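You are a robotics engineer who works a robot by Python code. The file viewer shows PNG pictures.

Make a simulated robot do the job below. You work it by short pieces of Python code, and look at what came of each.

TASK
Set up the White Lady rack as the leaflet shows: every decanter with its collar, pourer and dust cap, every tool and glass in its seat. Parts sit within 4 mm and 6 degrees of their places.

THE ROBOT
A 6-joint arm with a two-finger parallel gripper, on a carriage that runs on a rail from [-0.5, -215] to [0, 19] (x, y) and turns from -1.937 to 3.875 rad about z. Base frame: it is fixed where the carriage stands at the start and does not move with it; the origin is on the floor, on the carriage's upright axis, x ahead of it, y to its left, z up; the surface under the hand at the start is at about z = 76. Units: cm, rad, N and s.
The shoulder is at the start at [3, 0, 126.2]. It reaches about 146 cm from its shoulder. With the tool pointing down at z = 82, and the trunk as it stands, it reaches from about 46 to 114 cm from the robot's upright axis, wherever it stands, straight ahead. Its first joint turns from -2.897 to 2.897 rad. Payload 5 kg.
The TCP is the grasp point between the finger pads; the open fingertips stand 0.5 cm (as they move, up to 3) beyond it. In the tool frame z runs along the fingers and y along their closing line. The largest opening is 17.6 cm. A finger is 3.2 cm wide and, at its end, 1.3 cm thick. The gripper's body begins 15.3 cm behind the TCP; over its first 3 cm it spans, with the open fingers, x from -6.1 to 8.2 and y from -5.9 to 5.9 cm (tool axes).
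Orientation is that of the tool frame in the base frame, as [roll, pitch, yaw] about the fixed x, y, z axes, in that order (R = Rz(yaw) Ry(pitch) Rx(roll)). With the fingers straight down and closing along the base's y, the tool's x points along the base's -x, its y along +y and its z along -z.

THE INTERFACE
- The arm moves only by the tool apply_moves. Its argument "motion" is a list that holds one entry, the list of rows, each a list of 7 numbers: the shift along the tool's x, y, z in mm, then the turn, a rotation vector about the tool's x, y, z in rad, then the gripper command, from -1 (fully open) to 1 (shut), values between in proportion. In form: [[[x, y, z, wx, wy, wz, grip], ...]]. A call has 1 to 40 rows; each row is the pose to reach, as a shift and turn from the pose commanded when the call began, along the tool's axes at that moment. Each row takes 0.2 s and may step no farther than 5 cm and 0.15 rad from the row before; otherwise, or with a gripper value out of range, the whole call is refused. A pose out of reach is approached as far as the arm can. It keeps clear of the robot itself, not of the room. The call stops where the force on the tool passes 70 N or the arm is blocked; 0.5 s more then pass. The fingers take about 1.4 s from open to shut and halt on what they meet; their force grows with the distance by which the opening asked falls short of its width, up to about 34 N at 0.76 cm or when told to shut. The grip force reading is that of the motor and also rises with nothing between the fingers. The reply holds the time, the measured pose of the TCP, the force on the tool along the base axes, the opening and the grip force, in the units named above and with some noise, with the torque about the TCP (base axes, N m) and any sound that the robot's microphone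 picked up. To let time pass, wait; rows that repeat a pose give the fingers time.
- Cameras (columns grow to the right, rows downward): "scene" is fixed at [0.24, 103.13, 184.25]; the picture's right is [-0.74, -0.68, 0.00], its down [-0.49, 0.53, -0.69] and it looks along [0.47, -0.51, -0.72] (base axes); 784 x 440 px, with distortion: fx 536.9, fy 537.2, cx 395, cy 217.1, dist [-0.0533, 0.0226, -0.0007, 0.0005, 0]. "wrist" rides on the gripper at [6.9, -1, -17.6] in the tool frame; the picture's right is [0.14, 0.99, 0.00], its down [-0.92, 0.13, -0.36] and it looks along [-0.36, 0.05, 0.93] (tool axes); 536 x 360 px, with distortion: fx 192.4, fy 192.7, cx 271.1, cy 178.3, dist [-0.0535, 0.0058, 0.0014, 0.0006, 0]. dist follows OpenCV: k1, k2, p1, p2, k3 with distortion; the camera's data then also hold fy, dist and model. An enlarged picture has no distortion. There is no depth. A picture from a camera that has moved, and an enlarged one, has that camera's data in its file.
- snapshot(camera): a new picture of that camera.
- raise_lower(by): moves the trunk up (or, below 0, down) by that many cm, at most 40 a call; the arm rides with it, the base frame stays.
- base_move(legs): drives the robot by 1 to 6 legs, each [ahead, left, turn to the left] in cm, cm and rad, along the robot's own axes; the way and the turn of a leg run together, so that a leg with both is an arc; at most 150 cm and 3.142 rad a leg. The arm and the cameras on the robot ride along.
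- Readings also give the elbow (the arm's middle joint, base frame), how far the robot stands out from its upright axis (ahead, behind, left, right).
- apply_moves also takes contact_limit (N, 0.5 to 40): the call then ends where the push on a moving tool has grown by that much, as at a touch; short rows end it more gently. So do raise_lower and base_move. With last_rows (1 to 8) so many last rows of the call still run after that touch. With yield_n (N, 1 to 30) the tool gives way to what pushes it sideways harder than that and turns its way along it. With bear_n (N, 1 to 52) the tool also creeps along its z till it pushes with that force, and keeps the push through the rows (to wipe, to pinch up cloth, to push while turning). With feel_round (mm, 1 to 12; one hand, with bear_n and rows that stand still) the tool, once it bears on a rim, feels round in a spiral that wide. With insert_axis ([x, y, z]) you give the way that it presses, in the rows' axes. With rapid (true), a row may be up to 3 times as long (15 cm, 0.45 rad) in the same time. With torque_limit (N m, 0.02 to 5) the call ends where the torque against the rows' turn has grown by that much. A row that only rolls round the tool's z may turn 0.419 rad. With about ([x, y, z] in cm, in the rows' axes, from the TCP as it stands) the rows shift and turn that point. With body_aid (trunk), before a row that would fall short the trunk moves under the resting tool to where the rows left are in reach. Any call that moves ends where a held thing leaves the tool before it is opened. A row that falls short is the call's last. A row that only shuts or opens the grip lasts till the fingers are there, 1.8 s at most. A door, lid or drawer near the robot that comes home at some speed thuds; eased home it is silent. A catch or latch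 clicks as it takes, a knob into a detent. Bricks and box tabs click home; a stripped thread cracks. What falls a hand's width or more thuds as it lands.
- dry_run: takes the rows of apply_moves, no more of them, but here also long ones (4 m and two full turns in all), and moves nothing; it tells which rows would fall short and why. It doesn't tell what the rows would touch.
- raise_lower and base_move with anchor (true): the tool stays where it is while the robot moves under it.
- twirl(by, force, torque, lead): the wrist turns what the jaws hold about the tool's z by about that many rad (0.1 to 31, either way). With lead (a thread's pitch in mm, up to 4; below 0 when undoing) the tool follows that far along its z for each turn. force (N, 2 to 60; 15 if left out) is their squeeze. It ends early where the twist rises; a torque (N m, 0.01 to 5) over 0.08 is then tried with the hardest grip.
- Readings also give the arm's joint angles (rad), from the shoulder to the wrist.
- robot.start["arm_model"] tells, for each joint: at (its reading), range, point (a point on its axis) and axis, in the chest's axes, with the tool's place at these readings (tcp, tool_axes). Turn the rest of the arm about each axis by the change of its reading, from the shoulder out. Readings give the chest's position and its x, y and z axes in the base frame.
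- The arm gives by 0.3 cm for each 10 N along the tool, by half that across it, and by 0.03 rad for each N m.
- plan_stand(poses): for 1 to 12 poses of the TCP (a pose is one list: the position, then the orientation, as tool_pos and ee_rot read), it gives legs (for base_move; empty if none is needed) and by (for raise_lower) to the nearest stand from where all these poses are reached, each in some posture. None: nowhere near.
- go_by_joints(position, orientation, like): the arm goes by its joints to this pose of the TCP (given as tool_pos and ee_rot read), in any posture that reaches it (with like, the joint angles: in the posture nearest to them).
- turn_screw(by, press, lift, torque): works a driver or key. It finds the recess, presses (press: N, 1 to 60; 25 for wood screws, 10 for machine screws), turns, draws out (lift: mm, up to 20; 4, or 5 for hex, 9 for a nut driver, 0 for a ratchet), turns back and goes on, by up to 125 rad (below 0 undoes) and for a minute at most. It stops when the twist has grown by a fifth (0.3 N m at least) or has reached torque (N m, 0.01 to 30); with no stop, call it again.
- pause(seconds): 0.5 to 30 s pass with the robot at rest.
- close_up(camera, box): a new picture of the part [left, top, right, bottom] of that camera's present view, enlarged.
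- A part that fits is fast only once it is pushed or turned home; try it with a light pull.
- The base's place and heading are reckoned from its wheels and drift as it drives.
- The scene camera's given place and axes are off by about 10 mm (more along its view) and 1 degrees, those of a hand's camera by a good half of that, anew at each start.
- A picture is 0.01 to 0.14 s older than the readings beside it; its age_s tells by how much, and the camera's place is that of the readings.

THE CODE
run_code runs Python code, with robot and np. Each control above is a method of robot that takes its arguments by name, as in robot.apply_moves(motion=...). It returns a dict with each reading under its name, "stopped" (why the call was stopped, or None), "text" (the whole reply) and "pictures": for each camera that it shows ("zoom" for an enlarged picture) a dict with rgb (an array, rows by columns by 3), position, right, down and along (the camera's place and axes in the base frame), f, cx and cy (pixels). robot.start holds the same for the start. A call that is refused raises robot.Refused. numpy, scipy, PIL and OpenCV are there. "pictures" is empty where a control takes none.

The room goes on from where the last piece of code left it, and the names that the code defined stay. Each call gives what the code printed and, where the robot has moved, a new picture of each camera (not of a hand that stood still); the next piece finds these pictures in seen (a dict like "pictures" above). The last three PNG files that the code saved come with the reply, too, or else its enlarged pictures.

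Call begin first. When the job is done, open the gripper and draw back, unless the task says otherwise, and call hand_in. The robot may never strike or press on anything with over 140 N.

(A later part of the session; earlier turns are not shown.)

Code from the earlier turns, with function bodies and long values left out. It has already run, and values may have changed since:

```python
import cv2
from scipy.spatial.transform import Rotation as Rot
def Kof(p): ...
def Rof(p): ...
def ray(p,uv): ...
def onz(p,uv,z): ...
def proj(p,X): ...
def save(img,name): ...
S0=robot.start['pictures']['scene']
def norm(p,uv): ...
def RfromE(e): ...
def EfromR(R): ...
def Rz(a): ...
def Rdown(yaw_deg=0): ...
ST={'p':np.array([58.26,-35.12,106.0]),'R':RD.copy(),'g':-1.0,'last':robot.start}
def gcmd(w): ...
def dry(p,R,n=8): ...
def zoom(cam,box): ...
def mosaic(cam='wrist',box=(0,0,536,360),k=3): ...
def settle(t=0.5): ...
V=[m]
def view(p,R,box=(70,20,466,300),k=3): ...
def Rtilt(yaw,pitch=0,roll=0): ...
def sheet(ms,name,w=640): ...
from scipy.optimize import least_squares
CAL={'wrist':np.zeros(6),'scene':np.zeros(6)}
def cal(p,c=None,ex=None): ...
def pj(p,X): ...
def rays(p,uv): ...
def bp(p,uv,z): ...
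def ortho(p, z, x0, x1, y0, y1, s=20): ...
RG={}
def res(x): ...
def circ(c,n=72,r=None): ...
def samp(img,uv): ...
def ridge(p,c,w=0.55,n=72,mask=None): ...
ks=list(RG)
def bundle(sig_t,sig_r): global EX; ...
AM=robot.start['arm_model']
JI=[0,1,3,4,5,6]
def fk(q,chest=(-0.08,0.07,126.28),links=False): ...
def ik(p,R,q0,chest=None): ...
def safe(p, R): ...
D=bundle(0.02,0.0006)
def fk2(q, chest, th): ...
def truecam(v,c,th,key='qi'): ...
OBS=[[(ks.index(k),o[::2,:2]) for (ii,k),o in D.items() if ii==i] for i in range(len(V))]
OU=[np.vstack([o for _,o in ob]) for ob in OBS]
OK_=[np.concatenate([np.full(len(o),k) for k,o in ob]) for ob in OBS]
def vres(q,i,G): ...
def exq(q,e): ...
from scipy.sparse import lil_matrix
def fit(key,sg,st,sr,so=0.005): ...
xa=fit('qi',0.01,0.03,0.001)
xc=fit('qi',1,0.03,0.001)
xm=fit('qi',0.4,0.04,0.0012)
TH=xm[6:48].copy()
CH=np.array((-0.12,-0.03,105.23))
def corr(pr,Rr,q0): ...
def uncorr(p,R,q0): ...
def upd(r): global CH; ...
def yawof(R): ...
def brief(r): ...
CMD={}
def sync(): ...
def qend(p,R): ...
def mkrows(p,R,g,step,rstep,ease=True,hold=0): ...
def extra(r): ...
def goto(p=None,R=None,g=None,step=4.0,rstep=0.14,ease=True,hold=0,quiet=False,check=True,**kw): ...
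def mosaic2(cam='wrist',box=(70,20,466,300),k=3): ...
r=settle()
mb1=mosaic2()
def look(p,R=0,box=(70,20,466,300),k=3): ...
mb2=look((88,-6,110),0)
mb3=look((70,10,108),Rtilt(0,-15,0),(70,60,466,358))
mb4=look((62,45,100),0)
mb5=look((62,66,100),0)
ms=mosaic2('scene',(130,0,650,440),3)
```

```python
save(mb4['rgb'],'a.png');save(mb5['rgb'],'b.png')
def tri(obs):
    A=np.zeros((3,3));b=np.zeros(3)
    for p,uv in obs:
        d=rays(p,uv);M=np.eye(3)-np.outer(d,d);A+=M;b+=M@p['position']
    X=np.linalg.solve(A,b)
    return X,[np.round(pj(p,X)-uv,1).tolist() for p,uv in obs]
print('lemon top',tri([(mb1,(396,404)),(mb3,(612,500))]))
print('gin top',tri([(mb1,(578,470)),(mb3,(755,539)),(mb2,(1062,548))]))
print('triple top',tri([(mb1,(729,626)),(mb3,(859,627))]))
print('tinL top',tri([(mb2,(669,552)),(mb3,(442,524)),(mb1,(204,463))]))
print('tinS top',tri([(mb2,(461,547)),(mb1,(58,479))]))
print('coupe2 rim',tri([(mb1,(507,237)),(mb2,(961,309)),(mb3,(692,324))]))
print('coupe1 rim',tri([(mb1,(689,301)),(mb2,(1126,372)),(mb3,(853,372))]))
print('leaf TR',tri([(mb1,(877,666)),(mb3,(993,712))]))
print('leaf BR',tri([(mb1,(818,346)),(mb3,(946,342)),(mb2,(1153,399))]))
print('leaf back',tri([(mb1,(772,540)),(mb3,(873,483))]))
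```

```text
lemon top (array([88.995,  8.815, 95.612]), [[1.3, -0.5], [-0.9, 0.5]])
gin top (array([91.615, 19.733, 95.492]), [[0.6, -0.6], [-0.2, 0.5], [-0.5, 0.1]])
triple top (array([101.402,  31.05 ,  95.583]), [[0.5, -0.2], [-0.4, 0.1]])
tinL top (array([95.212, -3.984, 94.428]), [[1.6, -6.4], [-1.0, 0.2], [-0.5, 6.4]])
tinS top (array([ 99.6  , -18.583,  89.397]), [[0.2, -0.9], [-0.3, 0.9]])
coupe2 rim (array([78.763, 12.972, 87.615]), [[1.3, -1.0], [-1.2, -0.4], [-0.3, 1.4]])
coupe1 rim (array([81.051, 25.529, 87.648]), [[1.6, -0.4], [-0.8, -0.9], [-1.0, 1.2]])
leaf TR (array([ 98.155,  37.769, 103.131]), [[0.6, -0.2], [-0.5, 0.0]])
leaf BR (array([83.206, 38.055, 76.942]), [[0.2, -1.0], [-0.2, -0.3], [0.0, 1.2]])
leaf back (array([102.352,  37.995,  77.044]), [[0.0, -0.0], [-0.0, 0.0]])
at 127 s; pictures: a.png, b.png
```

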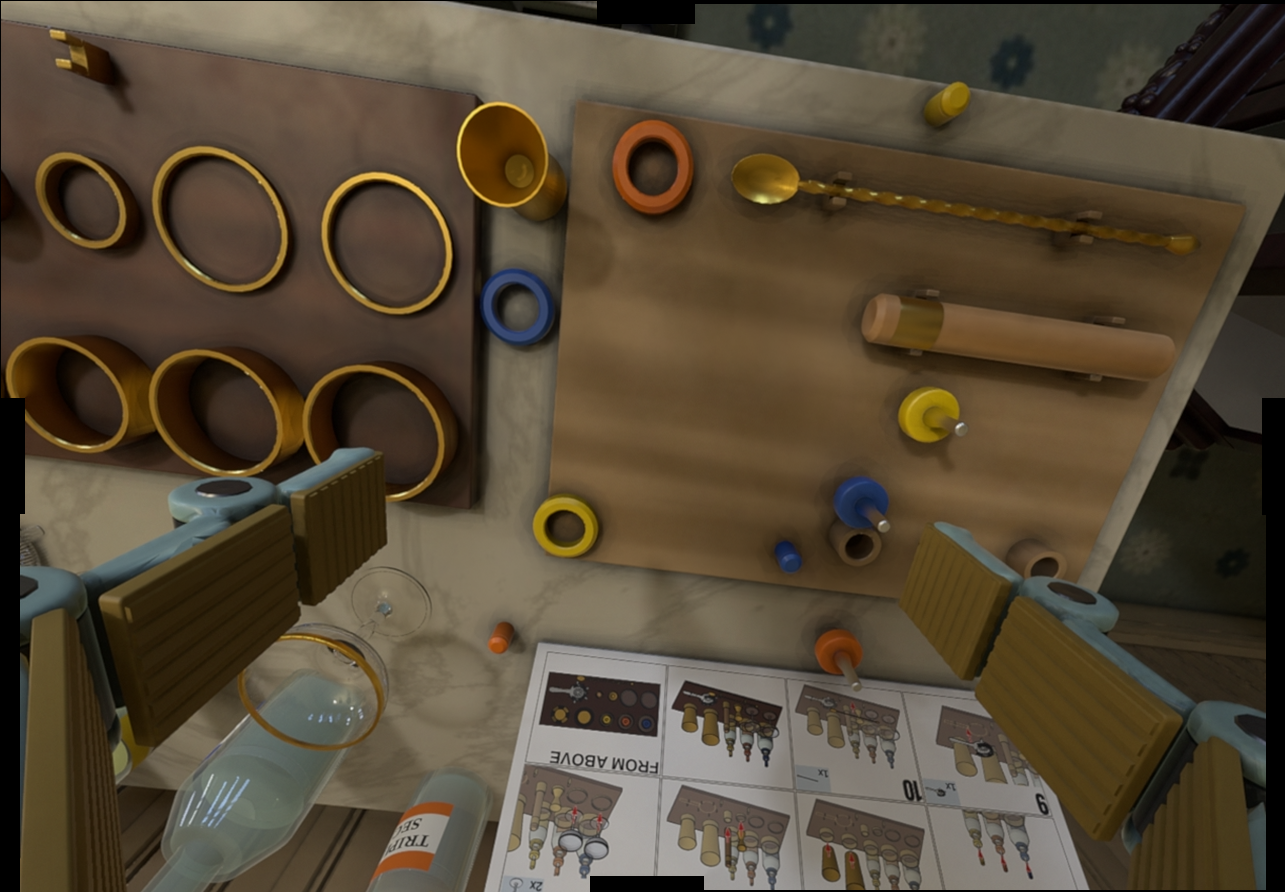

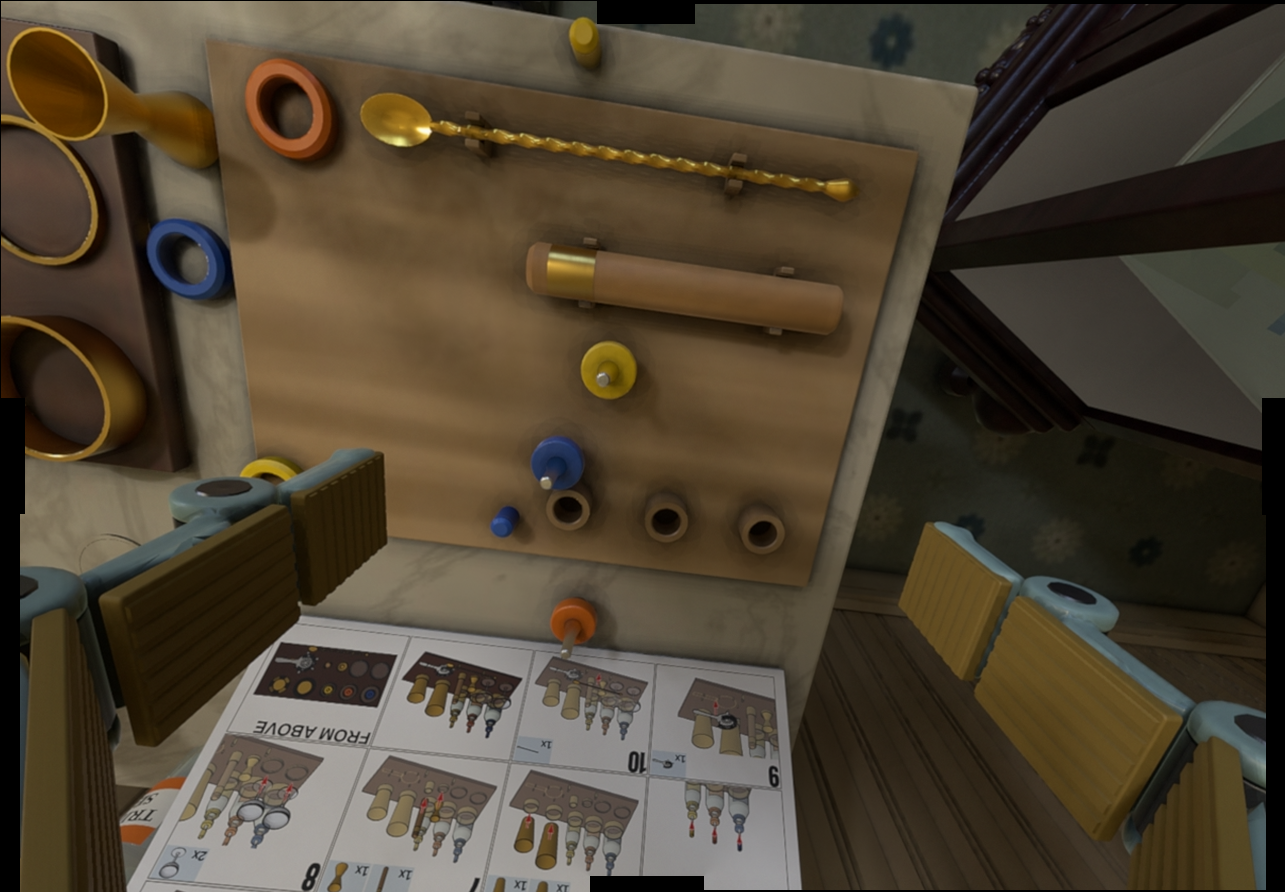

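```python
PT={'lemon top':([(mb1,(396,404)),(mb3,(612,500))],(786,345)),
'gin top':([(mb1,(578,470)),(mb3,(755,539)),(mb2,(1062,548))],(686,384)),
'triple top':([(mb1,(729,626)),(mb3,(859,627))],(526,398)),
'tinL top':([(mb2,(669,552)),(mb3,(442,524))],(823,277)),
'tinS top':([(mb2,(461,547)),(mb1,(58,479))],(886,245)),
'leaf TR':([(mb1,(877,666)),(mb3,(993,712))],(482,379)),
'leaf BR':([(mb1,(818,346)),(mb3,(946,342)),(mb2,(1153,399)),(mb4,(538,643))],(626,671)),
'board fl':([(mb4,(1245,204)),(mb5,(917,152))],(566,1262)),
'board fr':([(mb4,(577,101)),(mb5,(206,40))],(946,896)),
'pourY tip':([(mb4,(961,429)),(mb5,(602,380))],(592,932)),
'pourB tip':([(mb4,(884,526)),(mb5,(545,483)),(mb1,(1223,147))],(559,862)),
'pourO tip':([(mb4,(857,685)),(mb5,(565,656)),(mb1,(1154,345))],(437,801)),
'capY top':([(mb4,(956,96)),(mb5,(583,32))],(793,1078)),
'capB top':([(mb4,(790,563)),(mb5,(501,527)),(mb1,(1091,233))],(557,833)),
'capO top':([(mb4,(498,646)),(mb1,(790,334))],(653,644)),
'colY':([(mb4,(565,527)),(mb1,(877,201))],(700,730)),
'colB':([(mb4,(517,307)),(mb5,(184,258))],(860,795)),
'colO':([(mb4,(654,166)),(mb5,(287,107))],(881,901)),
'jigger':([(mb4,(503,155)),(mb5,(57,84))],(926,793)),
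'sock1':([(mb4,(860,546)),(mb5,(568,510)),(mb1,(1158,212))],(530,880)),
'sock2':([(mb5,(666,522)),(mb1,(1241,229))],(463,935)),
}
PX={}
for k,(o,s) in PT.items():
    X,e=tri(o);PX[k]=X;print(k,X,e)
sr={'tinS':(1107,456),'tinL':(1042,510),'lemon':(975,562),'triple':(914,611),'gin':(843,667),'str':(1162,556),'mud':(1106,580),'jig':(1060,640),'cA':(1010,689),'cB':(940,751)}
X3=np.array([PX[k] for k in PT]+[RG[k][:3] for k in sr]);U2=np.array([PT[k][1] for k in PT]+list(sr.values()),float)
s=least_squares(lambda c:np.r_[(pj(cal(ms,c),X3)-U2).ravel(),c[:3]/1.5,c[3:]/0.02],np.zeros(6),loss='soft_l1')
CAL['scene']=s.x;print(s.x);print(dict(zip(list(PT)+list(sr),s.fun[:-6].reshape(-1,2).round(1).tolist())))
msc=cal(ms)
for k,(o,sx) in PT.items():
    X,e=tri(o+[(msc,sx)]);PX[k]=X;print(k,X)
# wall: lines along y
def line_y(obs):
    def f(x):
        out=[]
        for p,uv in obs:
            d=rays(p,uv);o=p['position'];n=np.array([d[2],-d[0]]);n/=np.linalg.norm(n);out.append(n@(x-o[[0,2]]))
        return out
    s=least_squares(f,[110,110]);return s.x,s.fun
print('rail bottom',line_y([(mb3,(600,848)),(mb3,(300,820)),(mb1,(350,872)),(msc,(400,272)),(msc,(100,425))]))
print('table back',bp(mb1,np.array((600,541)),76.6),bp(mb2,np.array((800,578)),76.6))
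```

```text
lemon top [88.995  8.815 95.612] [[1.3, -0.5], [-0.9, 0.5]]
gin top [91.615 19.733 95.492] [[0.6, -0.6], [-0.2, 0.5], [-0.5, 0.1]]
triple top [101.402  31.05   95.583] [[0.5, -0.2], [-0.4, 0.1]]
tinL top [95.811 -4.046 94.006] [[-0.9, -0.9], [0.8, 0.7]]
tinS top [ 99.6   -18.583  89.397] [[0.2, -0.9], [-0.3, 0.9]]
leaf TR [ 98.155  37.769 103.131] [[0.6, -0.2], [-0.5, 0.0]]
leaf BR [83.163 37.973 77.018] [[-0.4, -1.5], [-0.6, -0.3], [0.1, 0.8], [0.9, 1.1]]
board fl [44.698 80.149 76.851] [[-0.4, 0.6], [0.2, -0.7]]
board fr [44.966 38.    77.133] [[0.0, -0.3], [0.1, 0.3]]
pourY tip [59.861 62.754 84.257] [[-0.2, 1.0], [0.1, -1.0]]
pourB tip [66.428 59.936 84.456] [[0.5, 1.4], [0.1, -1.0], [-0.7, -0.3]]
pourO tip [79.298 61.997 83.55 ] [[0.7, 3.3], [0.2, -3.0], [-0.6, -0.1]]
capY top [42.171 59.489 78.56 ] [[0.2, -0.6], [-0.0, 0.7]]
capB top [71.824 56.297 79.862] [[1.6, 1.2], [-0.3, -0.4], [-1.5, -0.5]]
capO top [82.584 34.966 78.653] [[-0.2, -0.2], [0.2, 0.2]]
colY [71.72  39.538 78.41 ] [[0.6, 0.6], [-0.5, -0.6]]
colB [56.851 35.078 77.422] [[0.0, -0.3], [0.0, 0.3]]
colO [47.864 42.954 78.396] [[0.0, -0.4], [0.1, 0.4]]
jigger [49.479 35.615 84.379] [[0.0, -0.3], [0.1, 0.3]]
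sock1 [69.786 60.927 79.93 ] [[0.7, 1.0], [-0.6, -1.6], [-0.4, 0.7]]
sock2 [69.938 67.981 79.892] [[0.0, 0.1], [-0.0, -0.1]]
[-0.123 -1.322 -0.296  0.002 -0.     0.01 ]
{'lemon top': [2.1, -0.1], 'gin top': [2.5, 2.2], 'triple top': [1.3, 0.3], 'tinL top': [1.1, 0.8], 'tinS top': [-0.3, 1.8], 'leaf TR': [-0.7, -1.3], 'leaf BR': [0.3, 0.5], 'board fl': [-0.6, 12.4], 'board fr': [0.1, -1.5], 'pourY tip': [-0.5, -0.1], 'pourB tip': [1.8, -0.9], 'pourO tip': [0.8, -2.7], 'capY top': [1.7, 4.0], 'capB top': [-0.3, 0.2], 'capO top': [-0.6, 1.0], 'colY': [0.7, 2.2], 'colB': [-0.2, 1.7], 'colO': [-0.4, 2.2], 'jigger': [-0.2, 0.4], 'sock1': [0.5, -0.1], 'sock2': [-1.7, -1.4], 'tinS': [0.2, -1.9], 'tinL': [-0.9, -2.1], 'lemon': [-0.3, -1.7], 'triple': [-0.2, -1.2], 'gin': [0.1, 0.3], 'str': [-1.1, -0.6], 'mud': [0.0, -0.2], 'jig': [-0.3, 0.2], 'cA': [-1.1, -0.9], 'cB': [-0.3, -0.8]}
lemon top [89.089  8.84  95.553]
gin top [91.675 19.753 95.54 ]
triple top [101.481  31.085  95.546]
tinL top [95.861 -4.038 94.015]
tinS top [ 99.525 -18.502  89.598]
leaf TR [ 98.132  37.772 103.094]
leaf BR [83.168 37.969 77.037]
board fl [44.92  79.712 77.57 ]
board fr [44.94  37.987 77.02 ]
pourY tip [59.85  62.746 84.255]
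pourB tip [66.453 59.986 84.402]
pourO tip [79.322 62.066 83.435]
capY top [42.299 59.456 78.86 ]
capB top [71.818 56.289 79.874]
capO top [82.558 34.944 78.741]
colY [71.742 39.52  78.569]
colB [56.85  35.109 77.577]
colO [47.89  42.955 78.565]
jigger [49.48  35.61  84.395]
sock1 [69.794 60.937 79.921]
sock2 [69.896 67.978 79.836]
rail bottom (array([107.25 , 110.208]), array([ 0.086, -0.113,  0.493, -0.299, -0.169]))
table back [105.03   20.776  76.6  ] [104.984  11.187  76.6  ]
at 127 s; pictures: none, as the robot has not moved
```

```python
def grip(w=None,g=None,n=1,quiet=False):
    if g is None: g=gcmd(w)
    ST['g']=g
    r=upd(robot.apply_moves(motion=[[[0,0,0,0,0,0,float(g)]]*n]))
    if r['stopped']: sync()
    if not quiet: print(brief(r))
    ex=extra(r)
    if ex: print('   >>',ex)
    return r
def szoom(X,k=5,cam='scene'):
    Wc,Hc=784,440
    q=cal(dict(S0,cam='scene'));u,v=proj(q,X)
    w,h=Wc/k,Hc/k
    u=np.clip(u,w/2,Wc-w/2);v=np.clip(v,h/2,Hc-h/2)
    z=zoom('scene',[u-w/2,v-h/2,u+w/2,v+h/2]);z['cam']='scene';return cal(z)
def wzoom(X,k=4,tool=False):
    # wrist zoom round a world point (or a tool point)
    if tool: X=ST['p']+ST['R']@np.array(X,float)
    Xt=ST['R'].T@(np.array(X)-ST['p'])
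    u,v=proj(WT,Xt);w,h=536/k,360/k
    u=np.clip(u,w/2,536-w/2);v=np.clip(v,h/2,360-h/2)
    return mosaic2('wrist',(u-w/2,v-h/2,u+w/2,v+h/2),k)
W0=cal(dict(robot.start['pictures']['wrist'],cam='wrist'));R0_=RfromE(robot.start['ee_rot'])
WT=dict(W0);WT['position']=R0_.T@(W0['position']-robot.start['tool_pos']);WT['right'],WT['down'],WT['along']=(R0_.T@Rof(W0).T).T
print(WT['position'],Rof(WT))
goto((60,20,112),0,quiet=True);goto((52,52,104),-47);settle()
FS=[];FW=[]
for w in (17.6,12,8,5,2.5,0):
    grip(w);r=settle();print(r['grip_width'])
    FS.append(szoom(ST['p']+[0,0,8],3));FW.append(mosaic2('wrist',(137,120,405,300),2));FW[-1]['w']=r['grip_width']
def tile(ms,name,nc=2,s=1):
    ims=[m['rgb'] if isinstance(m,dict) else m for m in ms]
    h=max(i.shape[0] for i in ims);w=max(i.shape[1] for i in ims)
    ims=[np.pad(i,((0,h-i.shape[0]),(0,w-i.shape[1]),(0,0))) for i in ims]
    while len(ims)%nc: ims.append(np.zeros_like(ims[0]))
    im=np.vstack([np.hstack(ims[i:i+nc]) for i in range(0,len(ims),nc)])
    if s!=1: im=cv2.resize(im,None,fx=s,fy=s,interpolation=cv2.INTER_CUBIC)
    save(im,name)
def drawgrid(m):
    im=m['rgb'].copy()
    for y in range(-10,11,2):
        for z in range(-16,5,2):
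            u=pj(m,ST['p']+ST['R']@np.array([1.6,y,z]));cv2.circle(im,(int(round(u[0])),int(round(u[1]))),1 if (y and z) else 2,(255,0,0),-1)
    return im
tile([drawgrid(m) for m in FS],'a.png');tile(FW,'b.png',3)
```

```text
[  7.246  -1.153 -16.941] [[ 0.138  0.99  -0.005]
 [-0.922  0.127 -0.365]
 [-0.361  0.055  0.931]]
t=131.7 p=[ 59.79  20.65 111.71] yaw=-1.2 zax=[-0.008  0.    -1.   ] F=[-0.3 -0.1  1.2] T=[-0.04 -0.04  0.  ] w=17.60 gf=0.1 stop=None
   >> ["out of reach, approached as far as the arm can: row 2 (row 2: the arm would meet the robot's body; short by 1.5 cm and 0.035 rad)"]
t=132.4 p=[ 59.82  20.62 111.71] yaw=-1.2 zax=[-0.006  0.001 -1.   ] F=[0.09 0.01 0.6 ] T=[ 0.   -0.05 -0.01] w=17.60 gf=0.1 stop=None
17.6
t=133.9 p=[ 59.82  20.62 111.71] yaw=-1.2 zax=[-0.006  0.001 -1.   ] F=[-0.11 -0.08 -0.1 ] T=[0.03 0.   0.02] w=11.99 gf=0.1 stop=None
12.04
t=135.4 p=[ 59.82  20.62 111.71] yaw=-1.2 zax=[-0.006  0.001 -1.   ] F=[ 0.15  0.12 -0.44] T=[ 0.03 -0.01  0.03] w=8.03 gf=0.1 stop=None
8.03
t=136.7 p=[ 59.82  20.62 111.71] yaw=-1.2 zax=[-0.006  0.001 -1.   ] F=[-0.14 -0.2  -0.38] T=[-0.01  0.   -0.01] w=5.00 gf=0.1 stop=None
5.0
t=138.1 p=[ 59.82  20.62 111.71] yaw=-1.2 zax=[-0.006  0.001 -1.   ] F=[ 0.26  0.31 -0.17] T=[0.01 0.02 0.01] w=2.52 gf=0.1 stop=None
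2.52
t=139.3 p=[ 59.82  20.62 111.71] yaw=-1.2 zax=[-0.006  0.001 -1.   ] F=[-0.16 -0.19 -0.07] T=[ 0.01  0.02 -0.04] w=0.01 gf=23.9 stop=None
0.01
at 140 s; pictures: scene, wrist, a.png, b.png
```

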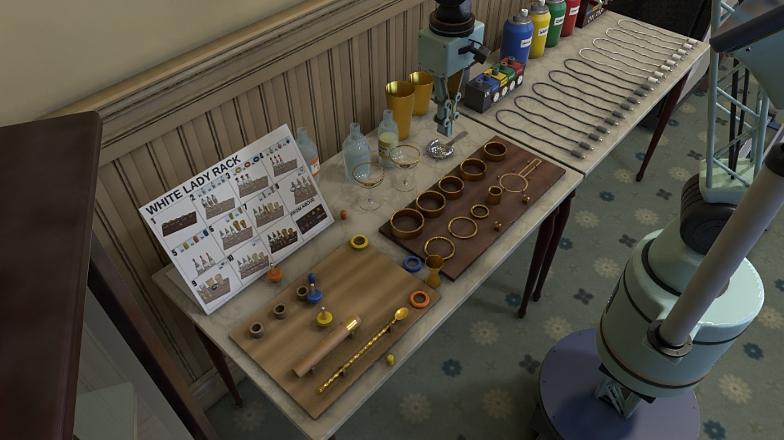

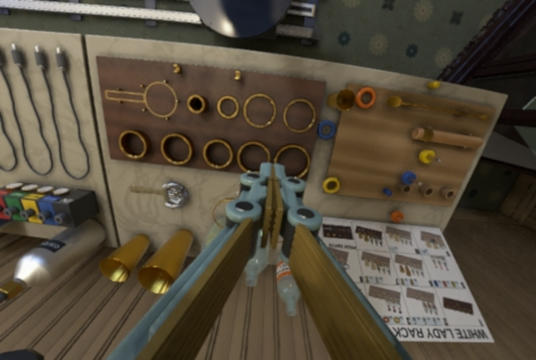

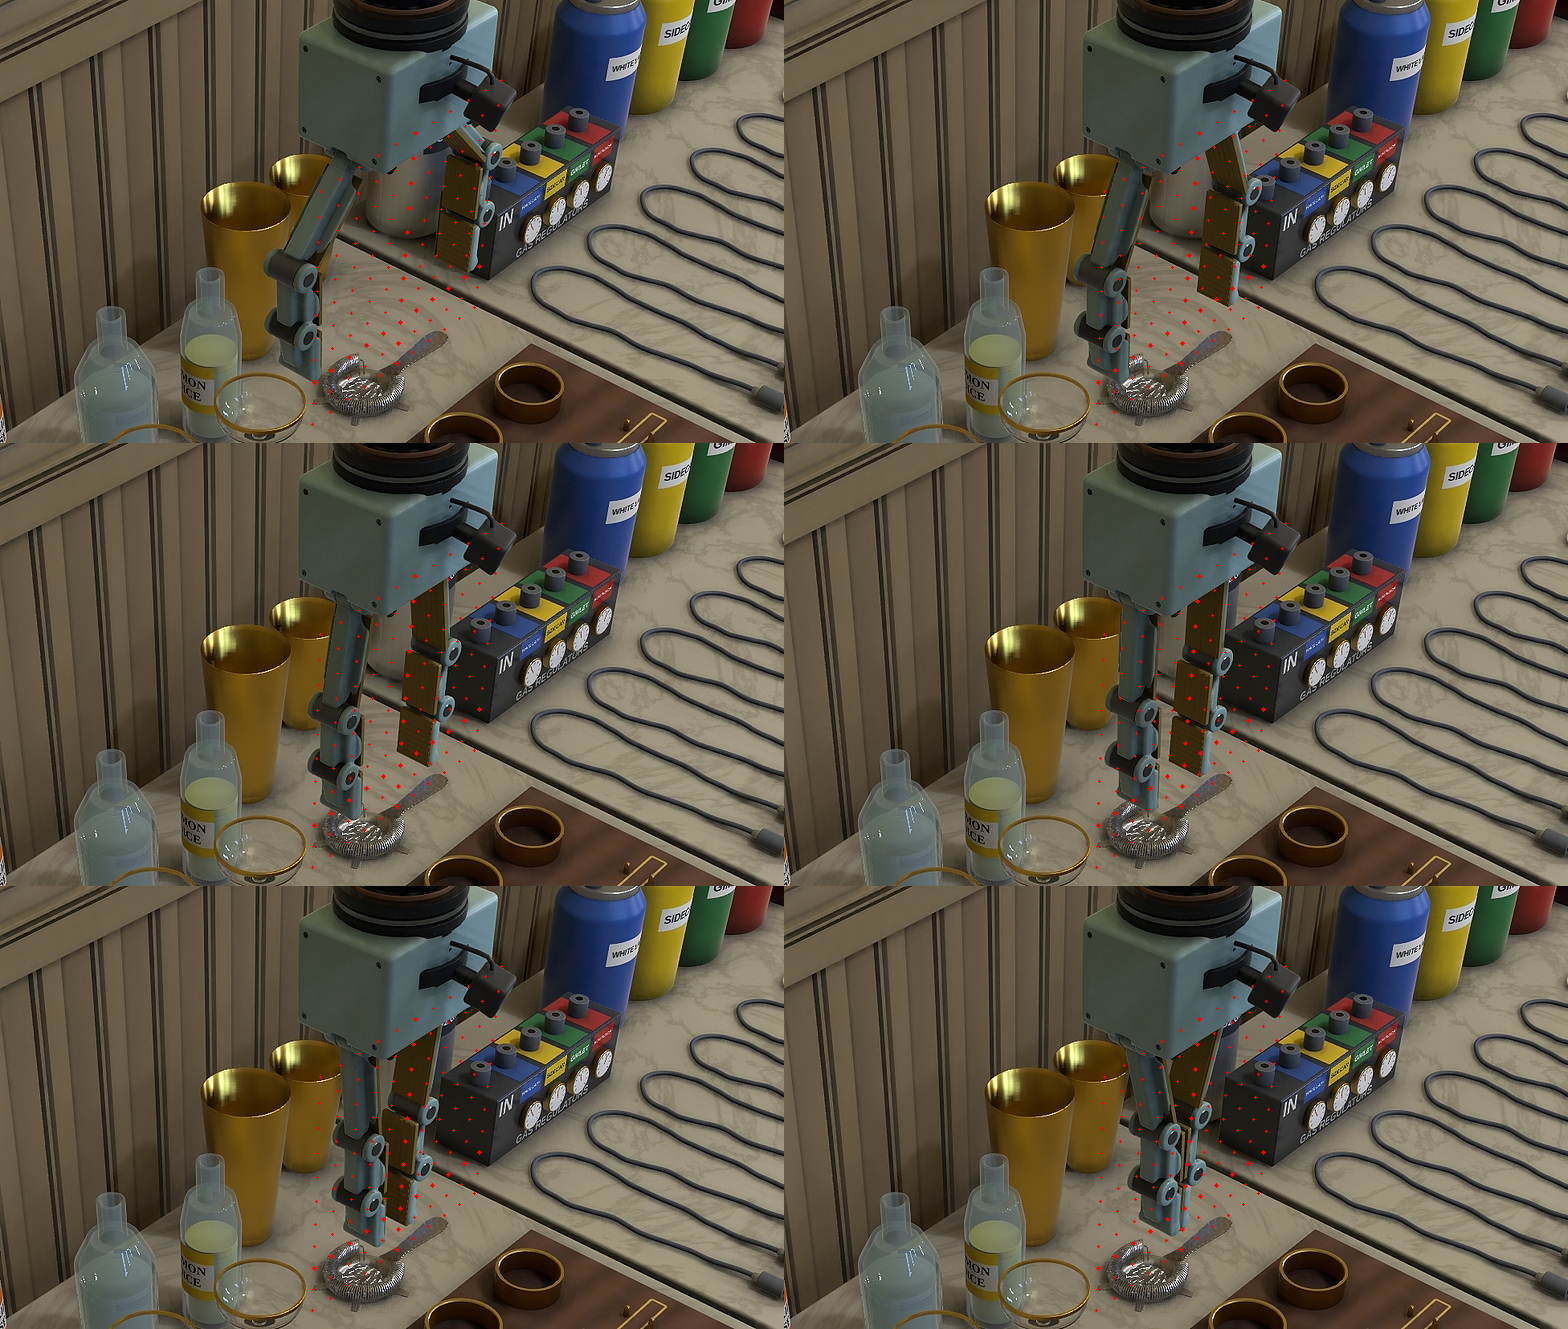

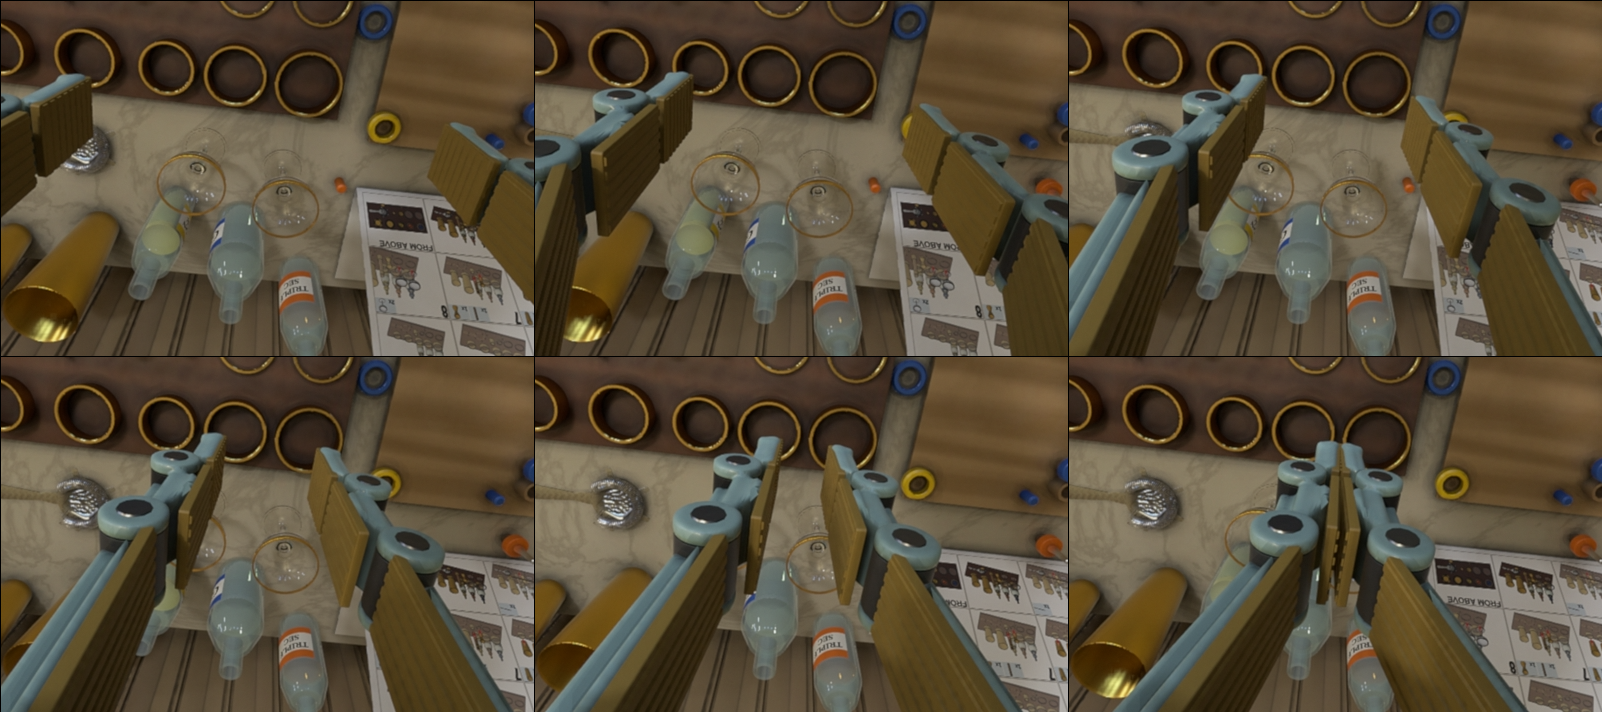

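```python
def dry(p,R,n=8):
    if np.isscalar(R): R=Rdown(R)
    p=np.array(p,float);pr,Rr=uncorr(p,R,qend(p,R))
    p0,R0=CMD['p'],CMD['R']
    d=R0.T@(pr-p0); w=Rot.from_matrix(R0.T@Rr).as_rotvec()
    rows=[[float(x) for x in list(d*10*a)+list(w*a)+[ST['g']]] for a in np.arange(1,n+1)/n]
    return robot.dry_run(motion=[rows])['text']
print(ST['last']['joint angles'])
for p,y in [((52,52,104),-47),((52,52,104),0),((58,25,111),0),((60,30,112),0),((55,20,112),0),((50,20,112),0),((54,20,100),0),((54,10,100),0),((54,3,110),0),((47,8,95),0),((47,8,82),0),((49.5,35.6,82),0),((49.5,35.6,100),0),((42,59,78),0),((66,20,125),0)]:
    print(p,y,dry(p,y),qend(np.array(p,float),Rdown(y)))
```

```text
[-0.347, 0.236, 0.0, 1.932, 0.0, 0.986, 0.367]
(52, 52, 104) -47 would fall short: row 1, 2, 3, 4, 5, 6, 7, 8 (row 1: the arm would meet the robot's body; short by 4.1 cm and 0.105 rad; another posture of the arm reaches the last pose; with body_aid the robot looks for a place from which the rows are in reach) [-0.814  0.434  0.     1.788 -0.     0.919  1.635]
(52, 52, 104) 0 would fall short: row 1, 2, 3, 4, 5, 6, 7, 8 (row 1: the arm would meet the robot's body; short by 4.1 cm and 0.0 rad; another posture of the arm reaches the last pose; with body_aid the robot looks for a place from which the rows are in reach) [-0.814  0.434  0.     1.788 -0.     0.919  0.814]
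(58, 25, 111) 0 would fall short: row 1, 2, 3, 4, 5, 6, 7, 8 (row 1: the arm would meet the robot's body; short by 0.6 cm and 0.0 rad; the last pose is in reach with the trunk moved by 10.0 cm; with body_aid the robot looks for a place from which the rows are in reach) [-0.426  0.232  0.     1.945  0.     0.964  0.427]
(60, 30, 112) 0 would fall short: row 1, 2, 3, 4, 5, 6, 7, 8 (row 1: the arm would meet the robot's body; short by 1.2 cm and 0.0 rad; the last pose is in reach with the trunk moved by 5.0 cm; with body_aid the robot looks for a place from which the rows are in reach) [-0.484  0.28   0.     1.85   0.     1.012  0.484]
(55, 20, 112) 0 would fall short: row 1, 2, 3, 4, 5, 6, 7, 8 (row 1: the arm would meet the robot's body; short by 0.6 cm and 0.0 rad; the last pose is in reach with the trunk moved by 10.0 cm; with body_aid the robot looks for a place from which the rows are in reach) [-0.367  0.159  0.     2.024 -0.     0.958  0.367]
(50, 20, 112) 0 would fall short: row 1, 2, 3, 4, 5, 6, 7, 8 (row 1: the arm would meet the robot's body; short by 1.2 cm and 0.0 rad; another posture of the arm reaches the last pose; with body_aid the robot looks for a place from which the rows are in reach) [-0.402  0.094  0.     2.109  0.     0.938  0.402]
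(54, 20, 100) 0 would fall short: row 1, 2, 3, 4, 5, 6, 7, 8 (row 1: the arm would meet the robot's body; short by 1.2 cm and 0.0 rad; another posture of the arm reaches the last pose; with body_aid the robot looks for a place from which the rows are in reach) [-0.374  0.267  0.     2.184  0.     0.69   0.374]
(54, 10, 100) 0 every row is in reach [-0.194  0.233  0.     2.239 -0.     0.669  0.194]
(54, 3, 110) 0 every row is in reach [-0.059  0.112  0.     2.136  0.     0.893  0.059]
(47, 8, 95) 0 every row is in reach [-0.18   0.221  0.     2.428  0.     0.492  0.18 ]
(47, 8, 82) 0 every row is in reach [-0.18   0.469  0.     2.523  0.     0.149  0.18 ]
(49.5, 35.6, 82) 0 would fall short: row 1, 2, 3, 4, 5, 6, 7, 8 (row 1: the arm would meet the robot's body; short by 4.2 cm and 0.0 rad; another posture of the arm reaches the last pose; with body_aid the robot looks for a place from which the rows are in reach) [-0.653  0.559  0.     2.232  0.     0.351  0.653]
(49.5, 35.6, 100) 0 would fall short: row 1, 2, 3, 4, 5, 6, 7, 8 (row 1: the arm would meet the robot's body; short by 2.7 cm and 0.0 rad; the last pose is in reach with the trunk moved by 5.0 cm; with body_aid the robot looks for a place from which the rows are in reach) [-0.653  0.312  0.     2.108  0.     0.721  0.653]
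(42, 59, 78) 0 would fall short: row 1, 2, 3, 4, 5, 6, 7, 8 (row 1: the arm would meet the robot's body; short by 6.7 cm and 0.0 rad; another posture of the arm reaches the last pose; with body_aid the robot looks for a place from which the rows are in reach) [-0.986  0.713  0.     1.969  0.     0.46   0.986]
(66, 20, 125) 0 every row is in reach [-0.307  0.24   0.     1.617 -0.     1.284  0.308]
at 140 s; pictures: scene, wrist
```

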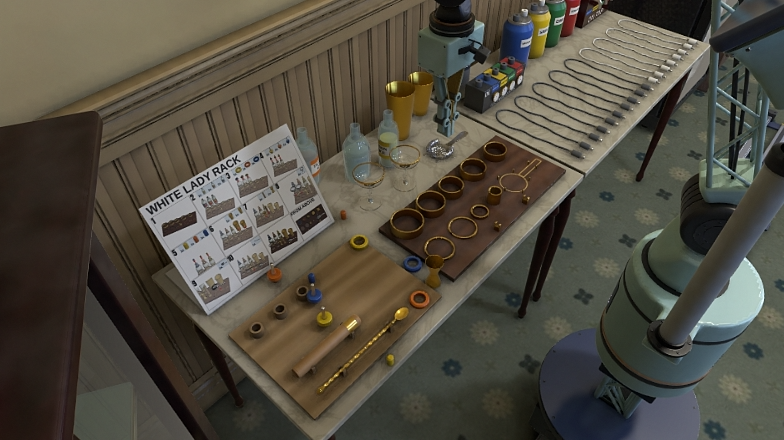

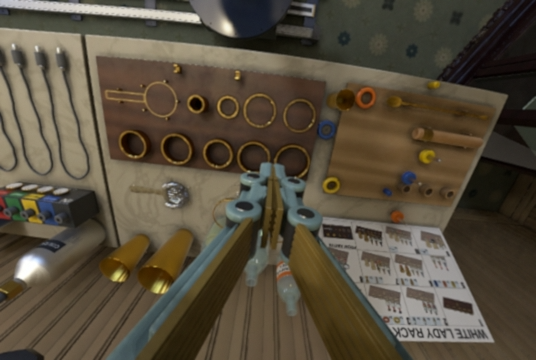

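```python
_goto2=goto
def goto(*a,allow=False,**kw):
    r=_goto2(*a,**kw)
    if not allow:
        if any('reach' in e for e in extra(r)): raise RuntimeError('fell short')
        if r['stopped'] and 'contact_limit' not in kw: raise RuntimeError('stopped: %s'%r['stopped'])
    return r
goto((68,15,108),0)
def dryq(q):
    p,R=fk(q,CH);p0,R0=CMD['p'],CMD['R']
    d=R0.T@(p-p0); w=Rot.from_matrix(R0.T@R).as_rotvec()
    t=robot.dry_run(motion=[[[float(x) for x in list(d*10*a)+list(w*a)+[ST['g']]] for a in (0.25,0.5,0.75,1)]])['text']
    return t
for q1 in (-0.2,-0.3,-0.45,-0.6,-0.75,-0.9,-1.05):
    out=[]
    for q2 in (0.1,0.2,0.25,0.3,0.35,0.4,0.5):
        t=dryq([q1,q2,0,2.0,0,np.pi-2-q2,-q1]);out.append('ok' if t.startswith('every') else 'X')
    print(q1,out)
```

```text
t=141.1 p=[ 68.2   14.91 107.95] yaw=-0.3 zax=[-0.004  0.008 -1.   ] F=[ 0.2  0.1 -0.4] T=[ 0.03 -0.05 -0.06] w=0.01 gf=23.3 stop=None
-0.2 ['ok', 'ok', 'ok', 'ok', 'ok', 'ok', 'ok']
-0.3 ['ok', 'ok', 'ok', 'ok', 'ok', 'ok', 'ok']
-0.45 ['X', 'X', 'X', 'ok', 'ok', 'ok', 'ok']
-0.6 ['X', 'X', 'X', 'X', 'ok', 'ok', 'ok']
-0.75 ['X', 'X', 'X', 'X', 'X', 'ok', 'ok']
-0.9 ['X', 'X', 'X', 'X', 'X', 'X', 'ok']
-1.05 ['X', 'X', 'X', 'X', 'X', 'X', 'X']
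at 141 s; pictures: scene, wrist
```

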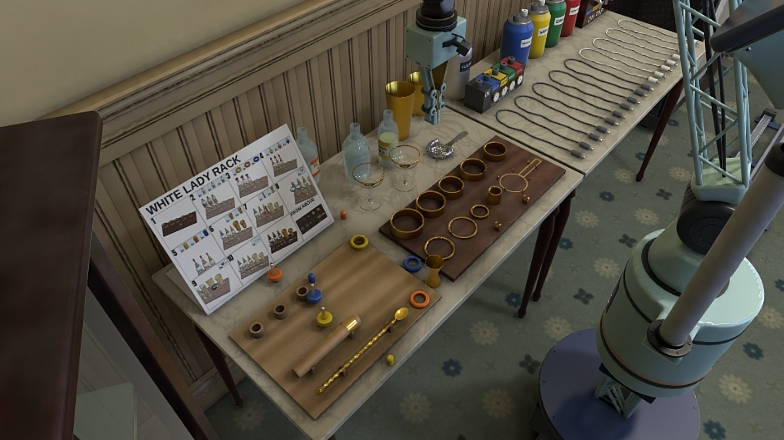

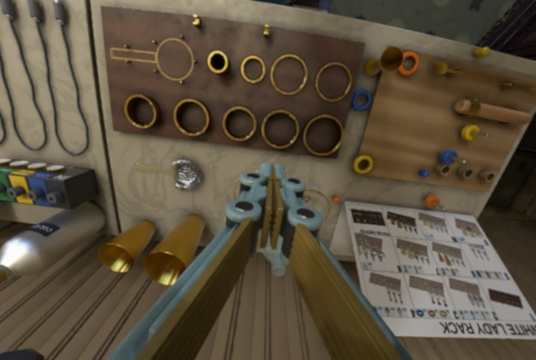

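```python
_goto3=goto
def goto(p=None,R=None,g=None,**kw):
    pp=ST['tp'] if p is None else np.array(p,float); RR=ST['tR'] if R is None else (Rdown(R) if np.isscalar(R) else R)
    if kw.get('check',True) and (np.linalg.norm(pp-ST['p'])>4 or Rot.from_matrix(ST['R'].T@RR).magnitude()>0.15):
        t=dry(pp,RR,10)
        if not t.startswith('every'): raise RuntimeError(t)
    return _goto3(p,R,g,**kw)
def touch(dz,lim=3.0,step=0.15,d=None,quiet=False):
    d=np.array([0,0,-1.]) if d is None else np.array(d,float)
    return goto(ST['tp']+d*dz,step=step,ease=False,contact_limit=lim,check=False,quiet=quiet)
goto((68,40,104),0,quiet=True);goto((60,47,92),0,quiet=True)
goto((60,47,82),0,g=gcmd(0.4))
for w in (0.4,2.5,5,8):
    grip(w,quiet=True);settle();r=touch(3.5);r=settle();print('   ',brief(r))
    goto(ST['p']+[0,0,1.2],quiet=True);goto((60,47,81.6),quiet=True)
```

```text
t=146.6 p=[60.29 47.08 82.32] yaw=0.2 zax=[ 0.     0.002 -1.   ] F=[-0.4 -0.2  0.1] T=[ 0.02  0.02 -0.02] w=0.38 gf=0.0 stop=None
t=150.7 p=[60.24 47.19 80.38] yaw=0.2 zax=[ 0.001  0.002 -1.   ] F=[-0.2  0.7 -0.7] T=[-0.02 -0.01  0.03] w=0.38 gf=0.1 stop=stopped in row 15: the force on the tool changed by as much as was asked; the commanded pose now lies on the row's line, as far along as the tool got
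   >> ["stopped in row 15: the force on the tool changed by as much as was asked; the commanded pose now lies on the row's line, as far along as the tool got"]
    t=151.2 p=[60.25 47.19 80.38] yaw=0.2 zax=[ 0.001  0.002 -1.   ] F=[ 0.01 -0.04  0.14] T=[ 0.03 -0.01  0.01] w=0.38 gf=0.1 stop=None
t=155.8 p=[59.96 46.89 80.44] yaw=-0.4 zax=[ 0.001  0.002 -1.   ] F=[-0.3 -0.4  0.2] T=[ 0.02 -0.01  0.  ] w=2.48 gf=0.0 stop=stopped in row 9: the force on the tool changed by as much as was asked; the commanded pose now lies on the row's line, as far along as the tool got
   >> ["stopped in row 9: the force on the tool changed by as much as was asked; the commanded pose now lies on the row's line, as far along as the tool got"]
    t=156.3 p=[59.96 46.89 80.44] yaw=-0.4 zax=[ 0.001  0.002 -1.   ] F=[-0.4  -0.02  0.3 ] T=[-0.02 -0.01  0.03] w=2.48 gf=0.0 stop=None
t=161.3 p=[60.02 47.11 80.47] yaw=0.2 zax=[-0.002 -0.002 -1.   ] F=[-0.5 -0.3  0.7] T=[ 0.03  0.01 -0.01] w=4.97 gf=0.0 stop=stopped in row 10: the force on the tool changed by as much as was asked; the commanded pose now lies on the row's line, as far along as the tool got
   >> ["stopped in row 10: the force on the tool changed by as much as was asked; the commanded pose now lies on the row's line, as far along as the tool got"]
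    t=161.8 p=[60.02 47.12 80.47] yaw=0.2 zax=[-0.002 -0.004 -1.   ] F=[-0.34  0.02  0.32] T=[ 0.03 -0.01 -0.02] w=4.97 gf=0.1 stop=None
t=166.9 p=[60.2 46.9 80.4] yaw=0.2 zax=[-0.002 -0.002 -1.   ] F=[1.1 0.9 0.1] T=[-0.01 -0.04  0.  ] w=8.02 gf=0.1 stop=stopped in row 10: the force on the tool changed by as much as was asked; the commanded pose now lies on the row's line, as far along as the tool got
   >> ["stopped in row 10: the force on the tool changed by as much as was asked; the commanded pose now lies on the row's line, as far along as the tool got"]
    t=167.5 p=[60.2  46.91 80.4 ] yaw=0.2 zax=[-0.002 -0.004 -1.   ] F=[0.32 0.32 0.39] T=[ 0.   -0.01 -0.01] w=8.02 gf=0.1 stop=None
at 169 s; pictures: scene, wrist
```

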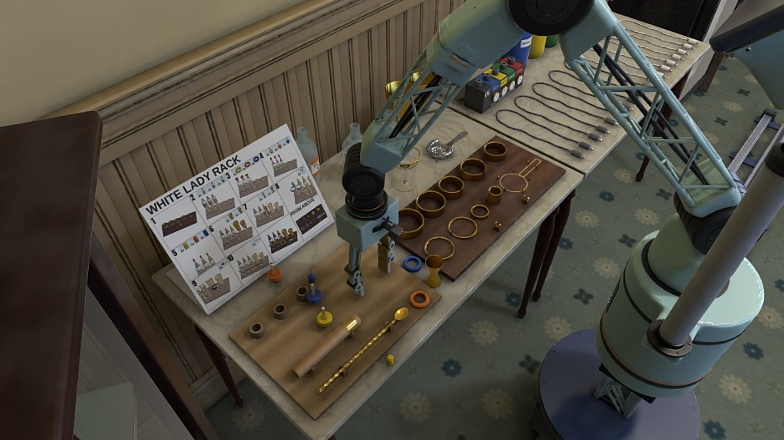

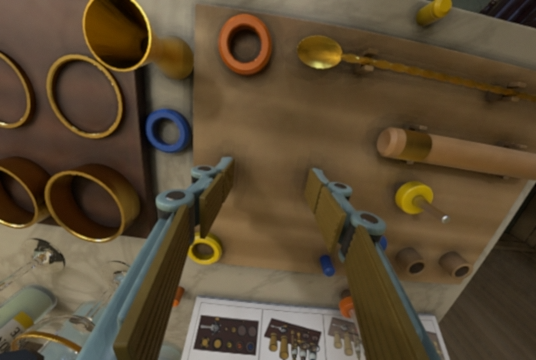

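```python
def extra(r): return [l for l in r['text'].split('\n') if not any(l.startswith(k) for k in ('t:','tool_pos','ee_rot','wrist_','grip_','joint','elbow','trunk travel','robot x','stands','chest','mean force','stopped in row'))]
def brief(r):
    return 't=%.1f p=%s yaw=%.1f zax=%s F=%s T=%s w=%.2f gf=%.1f%s'%(r['t'],ST['p'].round(2),yawof(ST['R']),ST['R'][:,2].round(3),np.array(r.get('mean force',r['wrist_force'])),np.array(r['wrist_torque']),r['grip_width'],r['grip_force'],(' STOP:'+r['stopped'][:75]) if r['stopped'] else '')
goto((60,47,95),0,g=gcmd(0.4),quiet=True);goto((62,20,95),0,quiet=True);goto((49.5,-14,93),0,quiet=True);goto((49.5,-14,82.3),0)
settle();r=touch(2.5,lim=2.5,step=0.1);r=settle();print('   ',brief(r))
goto(ST['p']+[0,0,10],quiet=True);goto((74.5,2,92),0,quiet=True);goto((74.5,2,81),0)
settle();r=touch(2.5,lim=2.5,step=0.1);r=settle();print('   ',brief(r))
goto(ST['p']+[0,0,2],quiet=True);goto((74.5,2,105),0)
```

```text
t=177.6 p=[ 49.11 -13.78  82.04] yaw=-0.1 zax=[ 0.004 -0.003 -1.   ] F=[ 0.  -0.4  1.1] T=[-0.01  0.05 -0.01] w=0.48 gf=0.1
t=182.6 p=[ 49.05 -13.94  80.68] yaw=-0.1 zax=[ 0.006 -0.003 -1.   ] F=[ 0.  -0.2 -0.2] T=[-0.02 -0.05  0.03] w=0.48 gf=0.1 STOP:stopped in row 20: the force on the tool changed by as much as was asked; t
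    t=183.1 p=[ 49.06 -13.94  80.68] yaw=-0.1 zax=[ 0.006 -0.003 -1.   ] F=[-0.08 -0.08  0.44] T=[0.   0.   0.01] w=0.48 gf=0.0
t=188.8 p=[74.47  2.07 80.9 ] yaw=-0.1 zax=[-0.007  0.004 -1.   ] F=[-0.8 -0.3  0.5] T=[ 0.01 -0.06 -0.01] w=0.48 gf=0.0
t=193.3 p=[74.69  2.04 79.27] yaw=-0.1 zax=[-0.005  0.004 -1.   ] F=[-0.4 -0.8  0.5] T=[-0.02  0.    0.01] w=0.48 gf=0.1 STOP:stopped in row 17: the force on the tool changed by as much as was asked; t
    t=193.8 p=[74.69  2.04 79.27] yaw=-0.1 zax=[-0.005  0.004 -1.   ] F=[ 0.38 -0.41  0.25] T=[ 0.01 -0.03  0.01] w=0.48 gf=0.0
t=196.8 p=[ 74.54   1.89 105.34] yaw=-0.1 zax=[ 0.003 -0.002 -1.   ] F=[ 0.5 -0.2  0.2] T=[ 0.   -0.02  0.01] w=0.48 gf=0.0
at 197 s; pictures: scene, wrist
```

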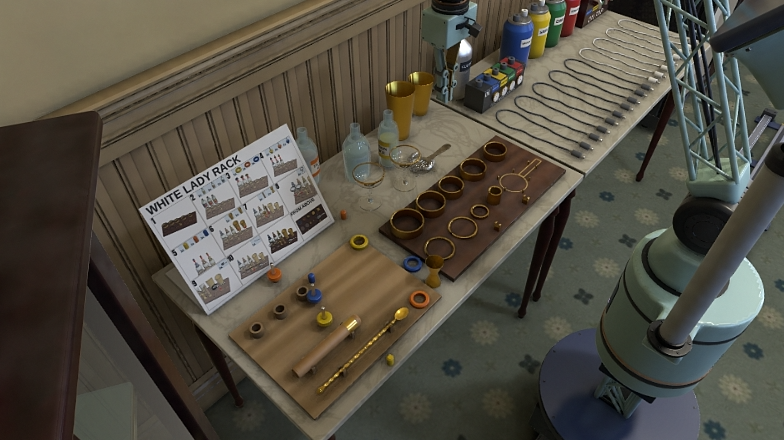

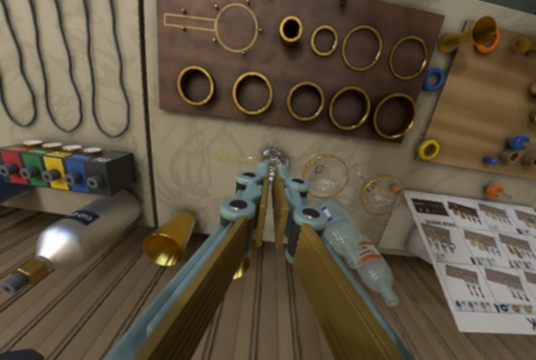

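```python
grip(17.6);settle()
m=mosaic2();save(m['rgb'],'a.png')
z=szoom((80,0,78),6);save(z['rgb'],'b.png')
print(bp(mb2,np.array((668,298)),77.2),bp(mb2,np.array((497,272)),76.6))
```

```text
t=198.5 p=[ 74.53   1.92 105.31] yaw=-0.1 zax=[ 0.003 -0.002 -1.   ] F=[ 0.05  0.03 -0.04] T=[ 0.02 -0.01 -0.02] w=17.58 gf=0.1
[80.824 -5.832 77.2  ] [ 80.812 -19.997  76.6  ]
at 199 s; pictures: scene, wrist, a.png, b.png
```

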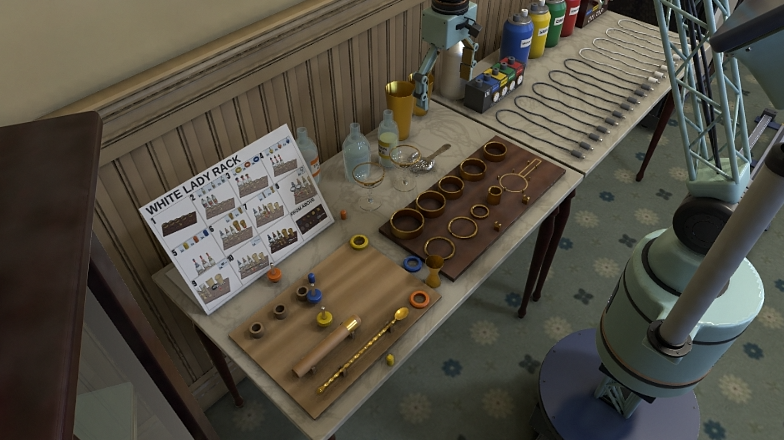

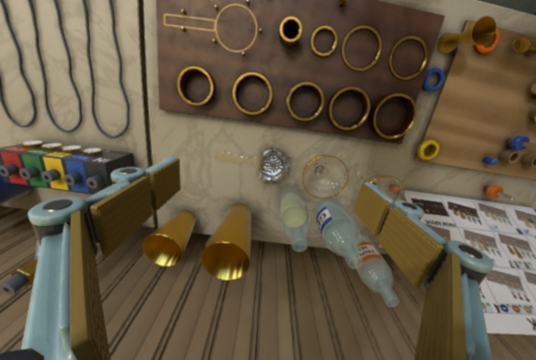

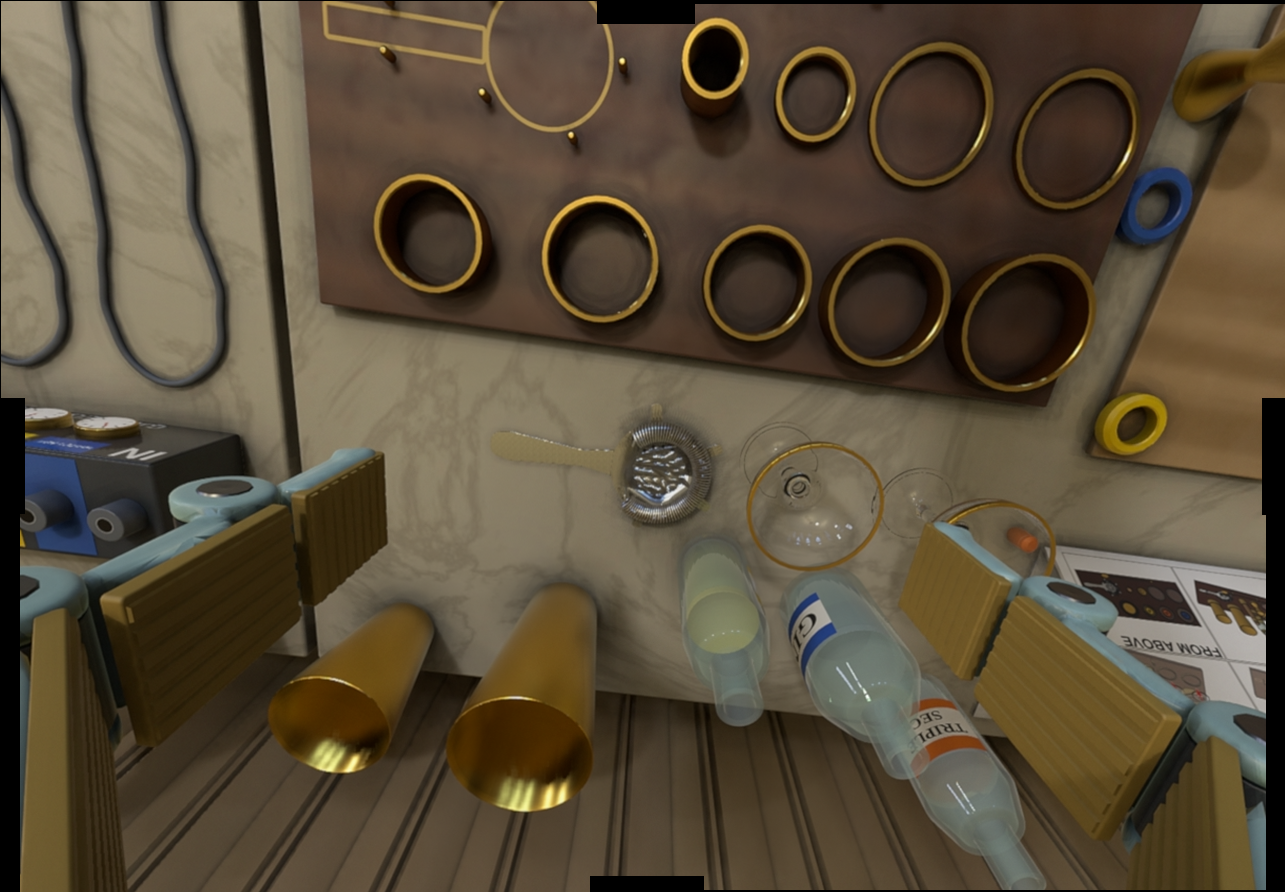

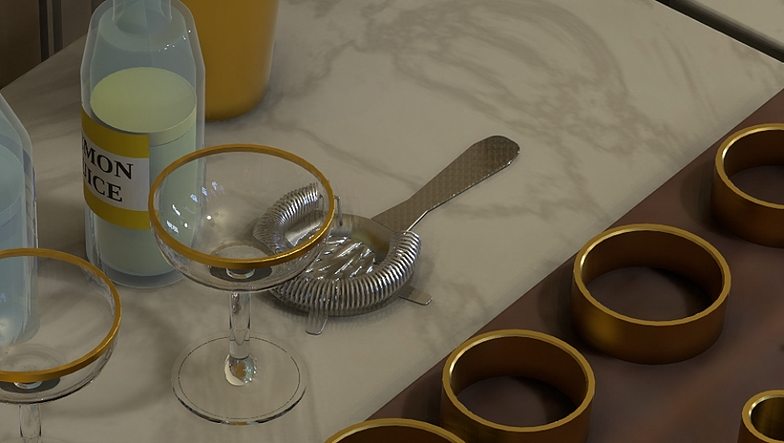

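```python
print(bp(m,np.array((662,472)),77.2),bp(m,np.array((491,443)),76.6))
goto((66,-20,112),0,quiet=True);goto((62,-30,112),0,quiet=True);settle()
ms2=mosaic2('scene',(130,0,650,440),3)
d=np.abs(cv2.GaussianBlur(ms2['rgb'].astype(np.float32),(0,0),1.5)-cv2.GaussianBlur(ms['rgb'].astype(np.float32),(0,0),1.5))
save(np.clip(d*4,0,255).astype(np.uint8),'a.png')
```

```text
[81.239  3.437 77.2  ] [ 80.845 -10.943  76.6  ]
at 204 s; pictures: scene, wrist, a.png
```

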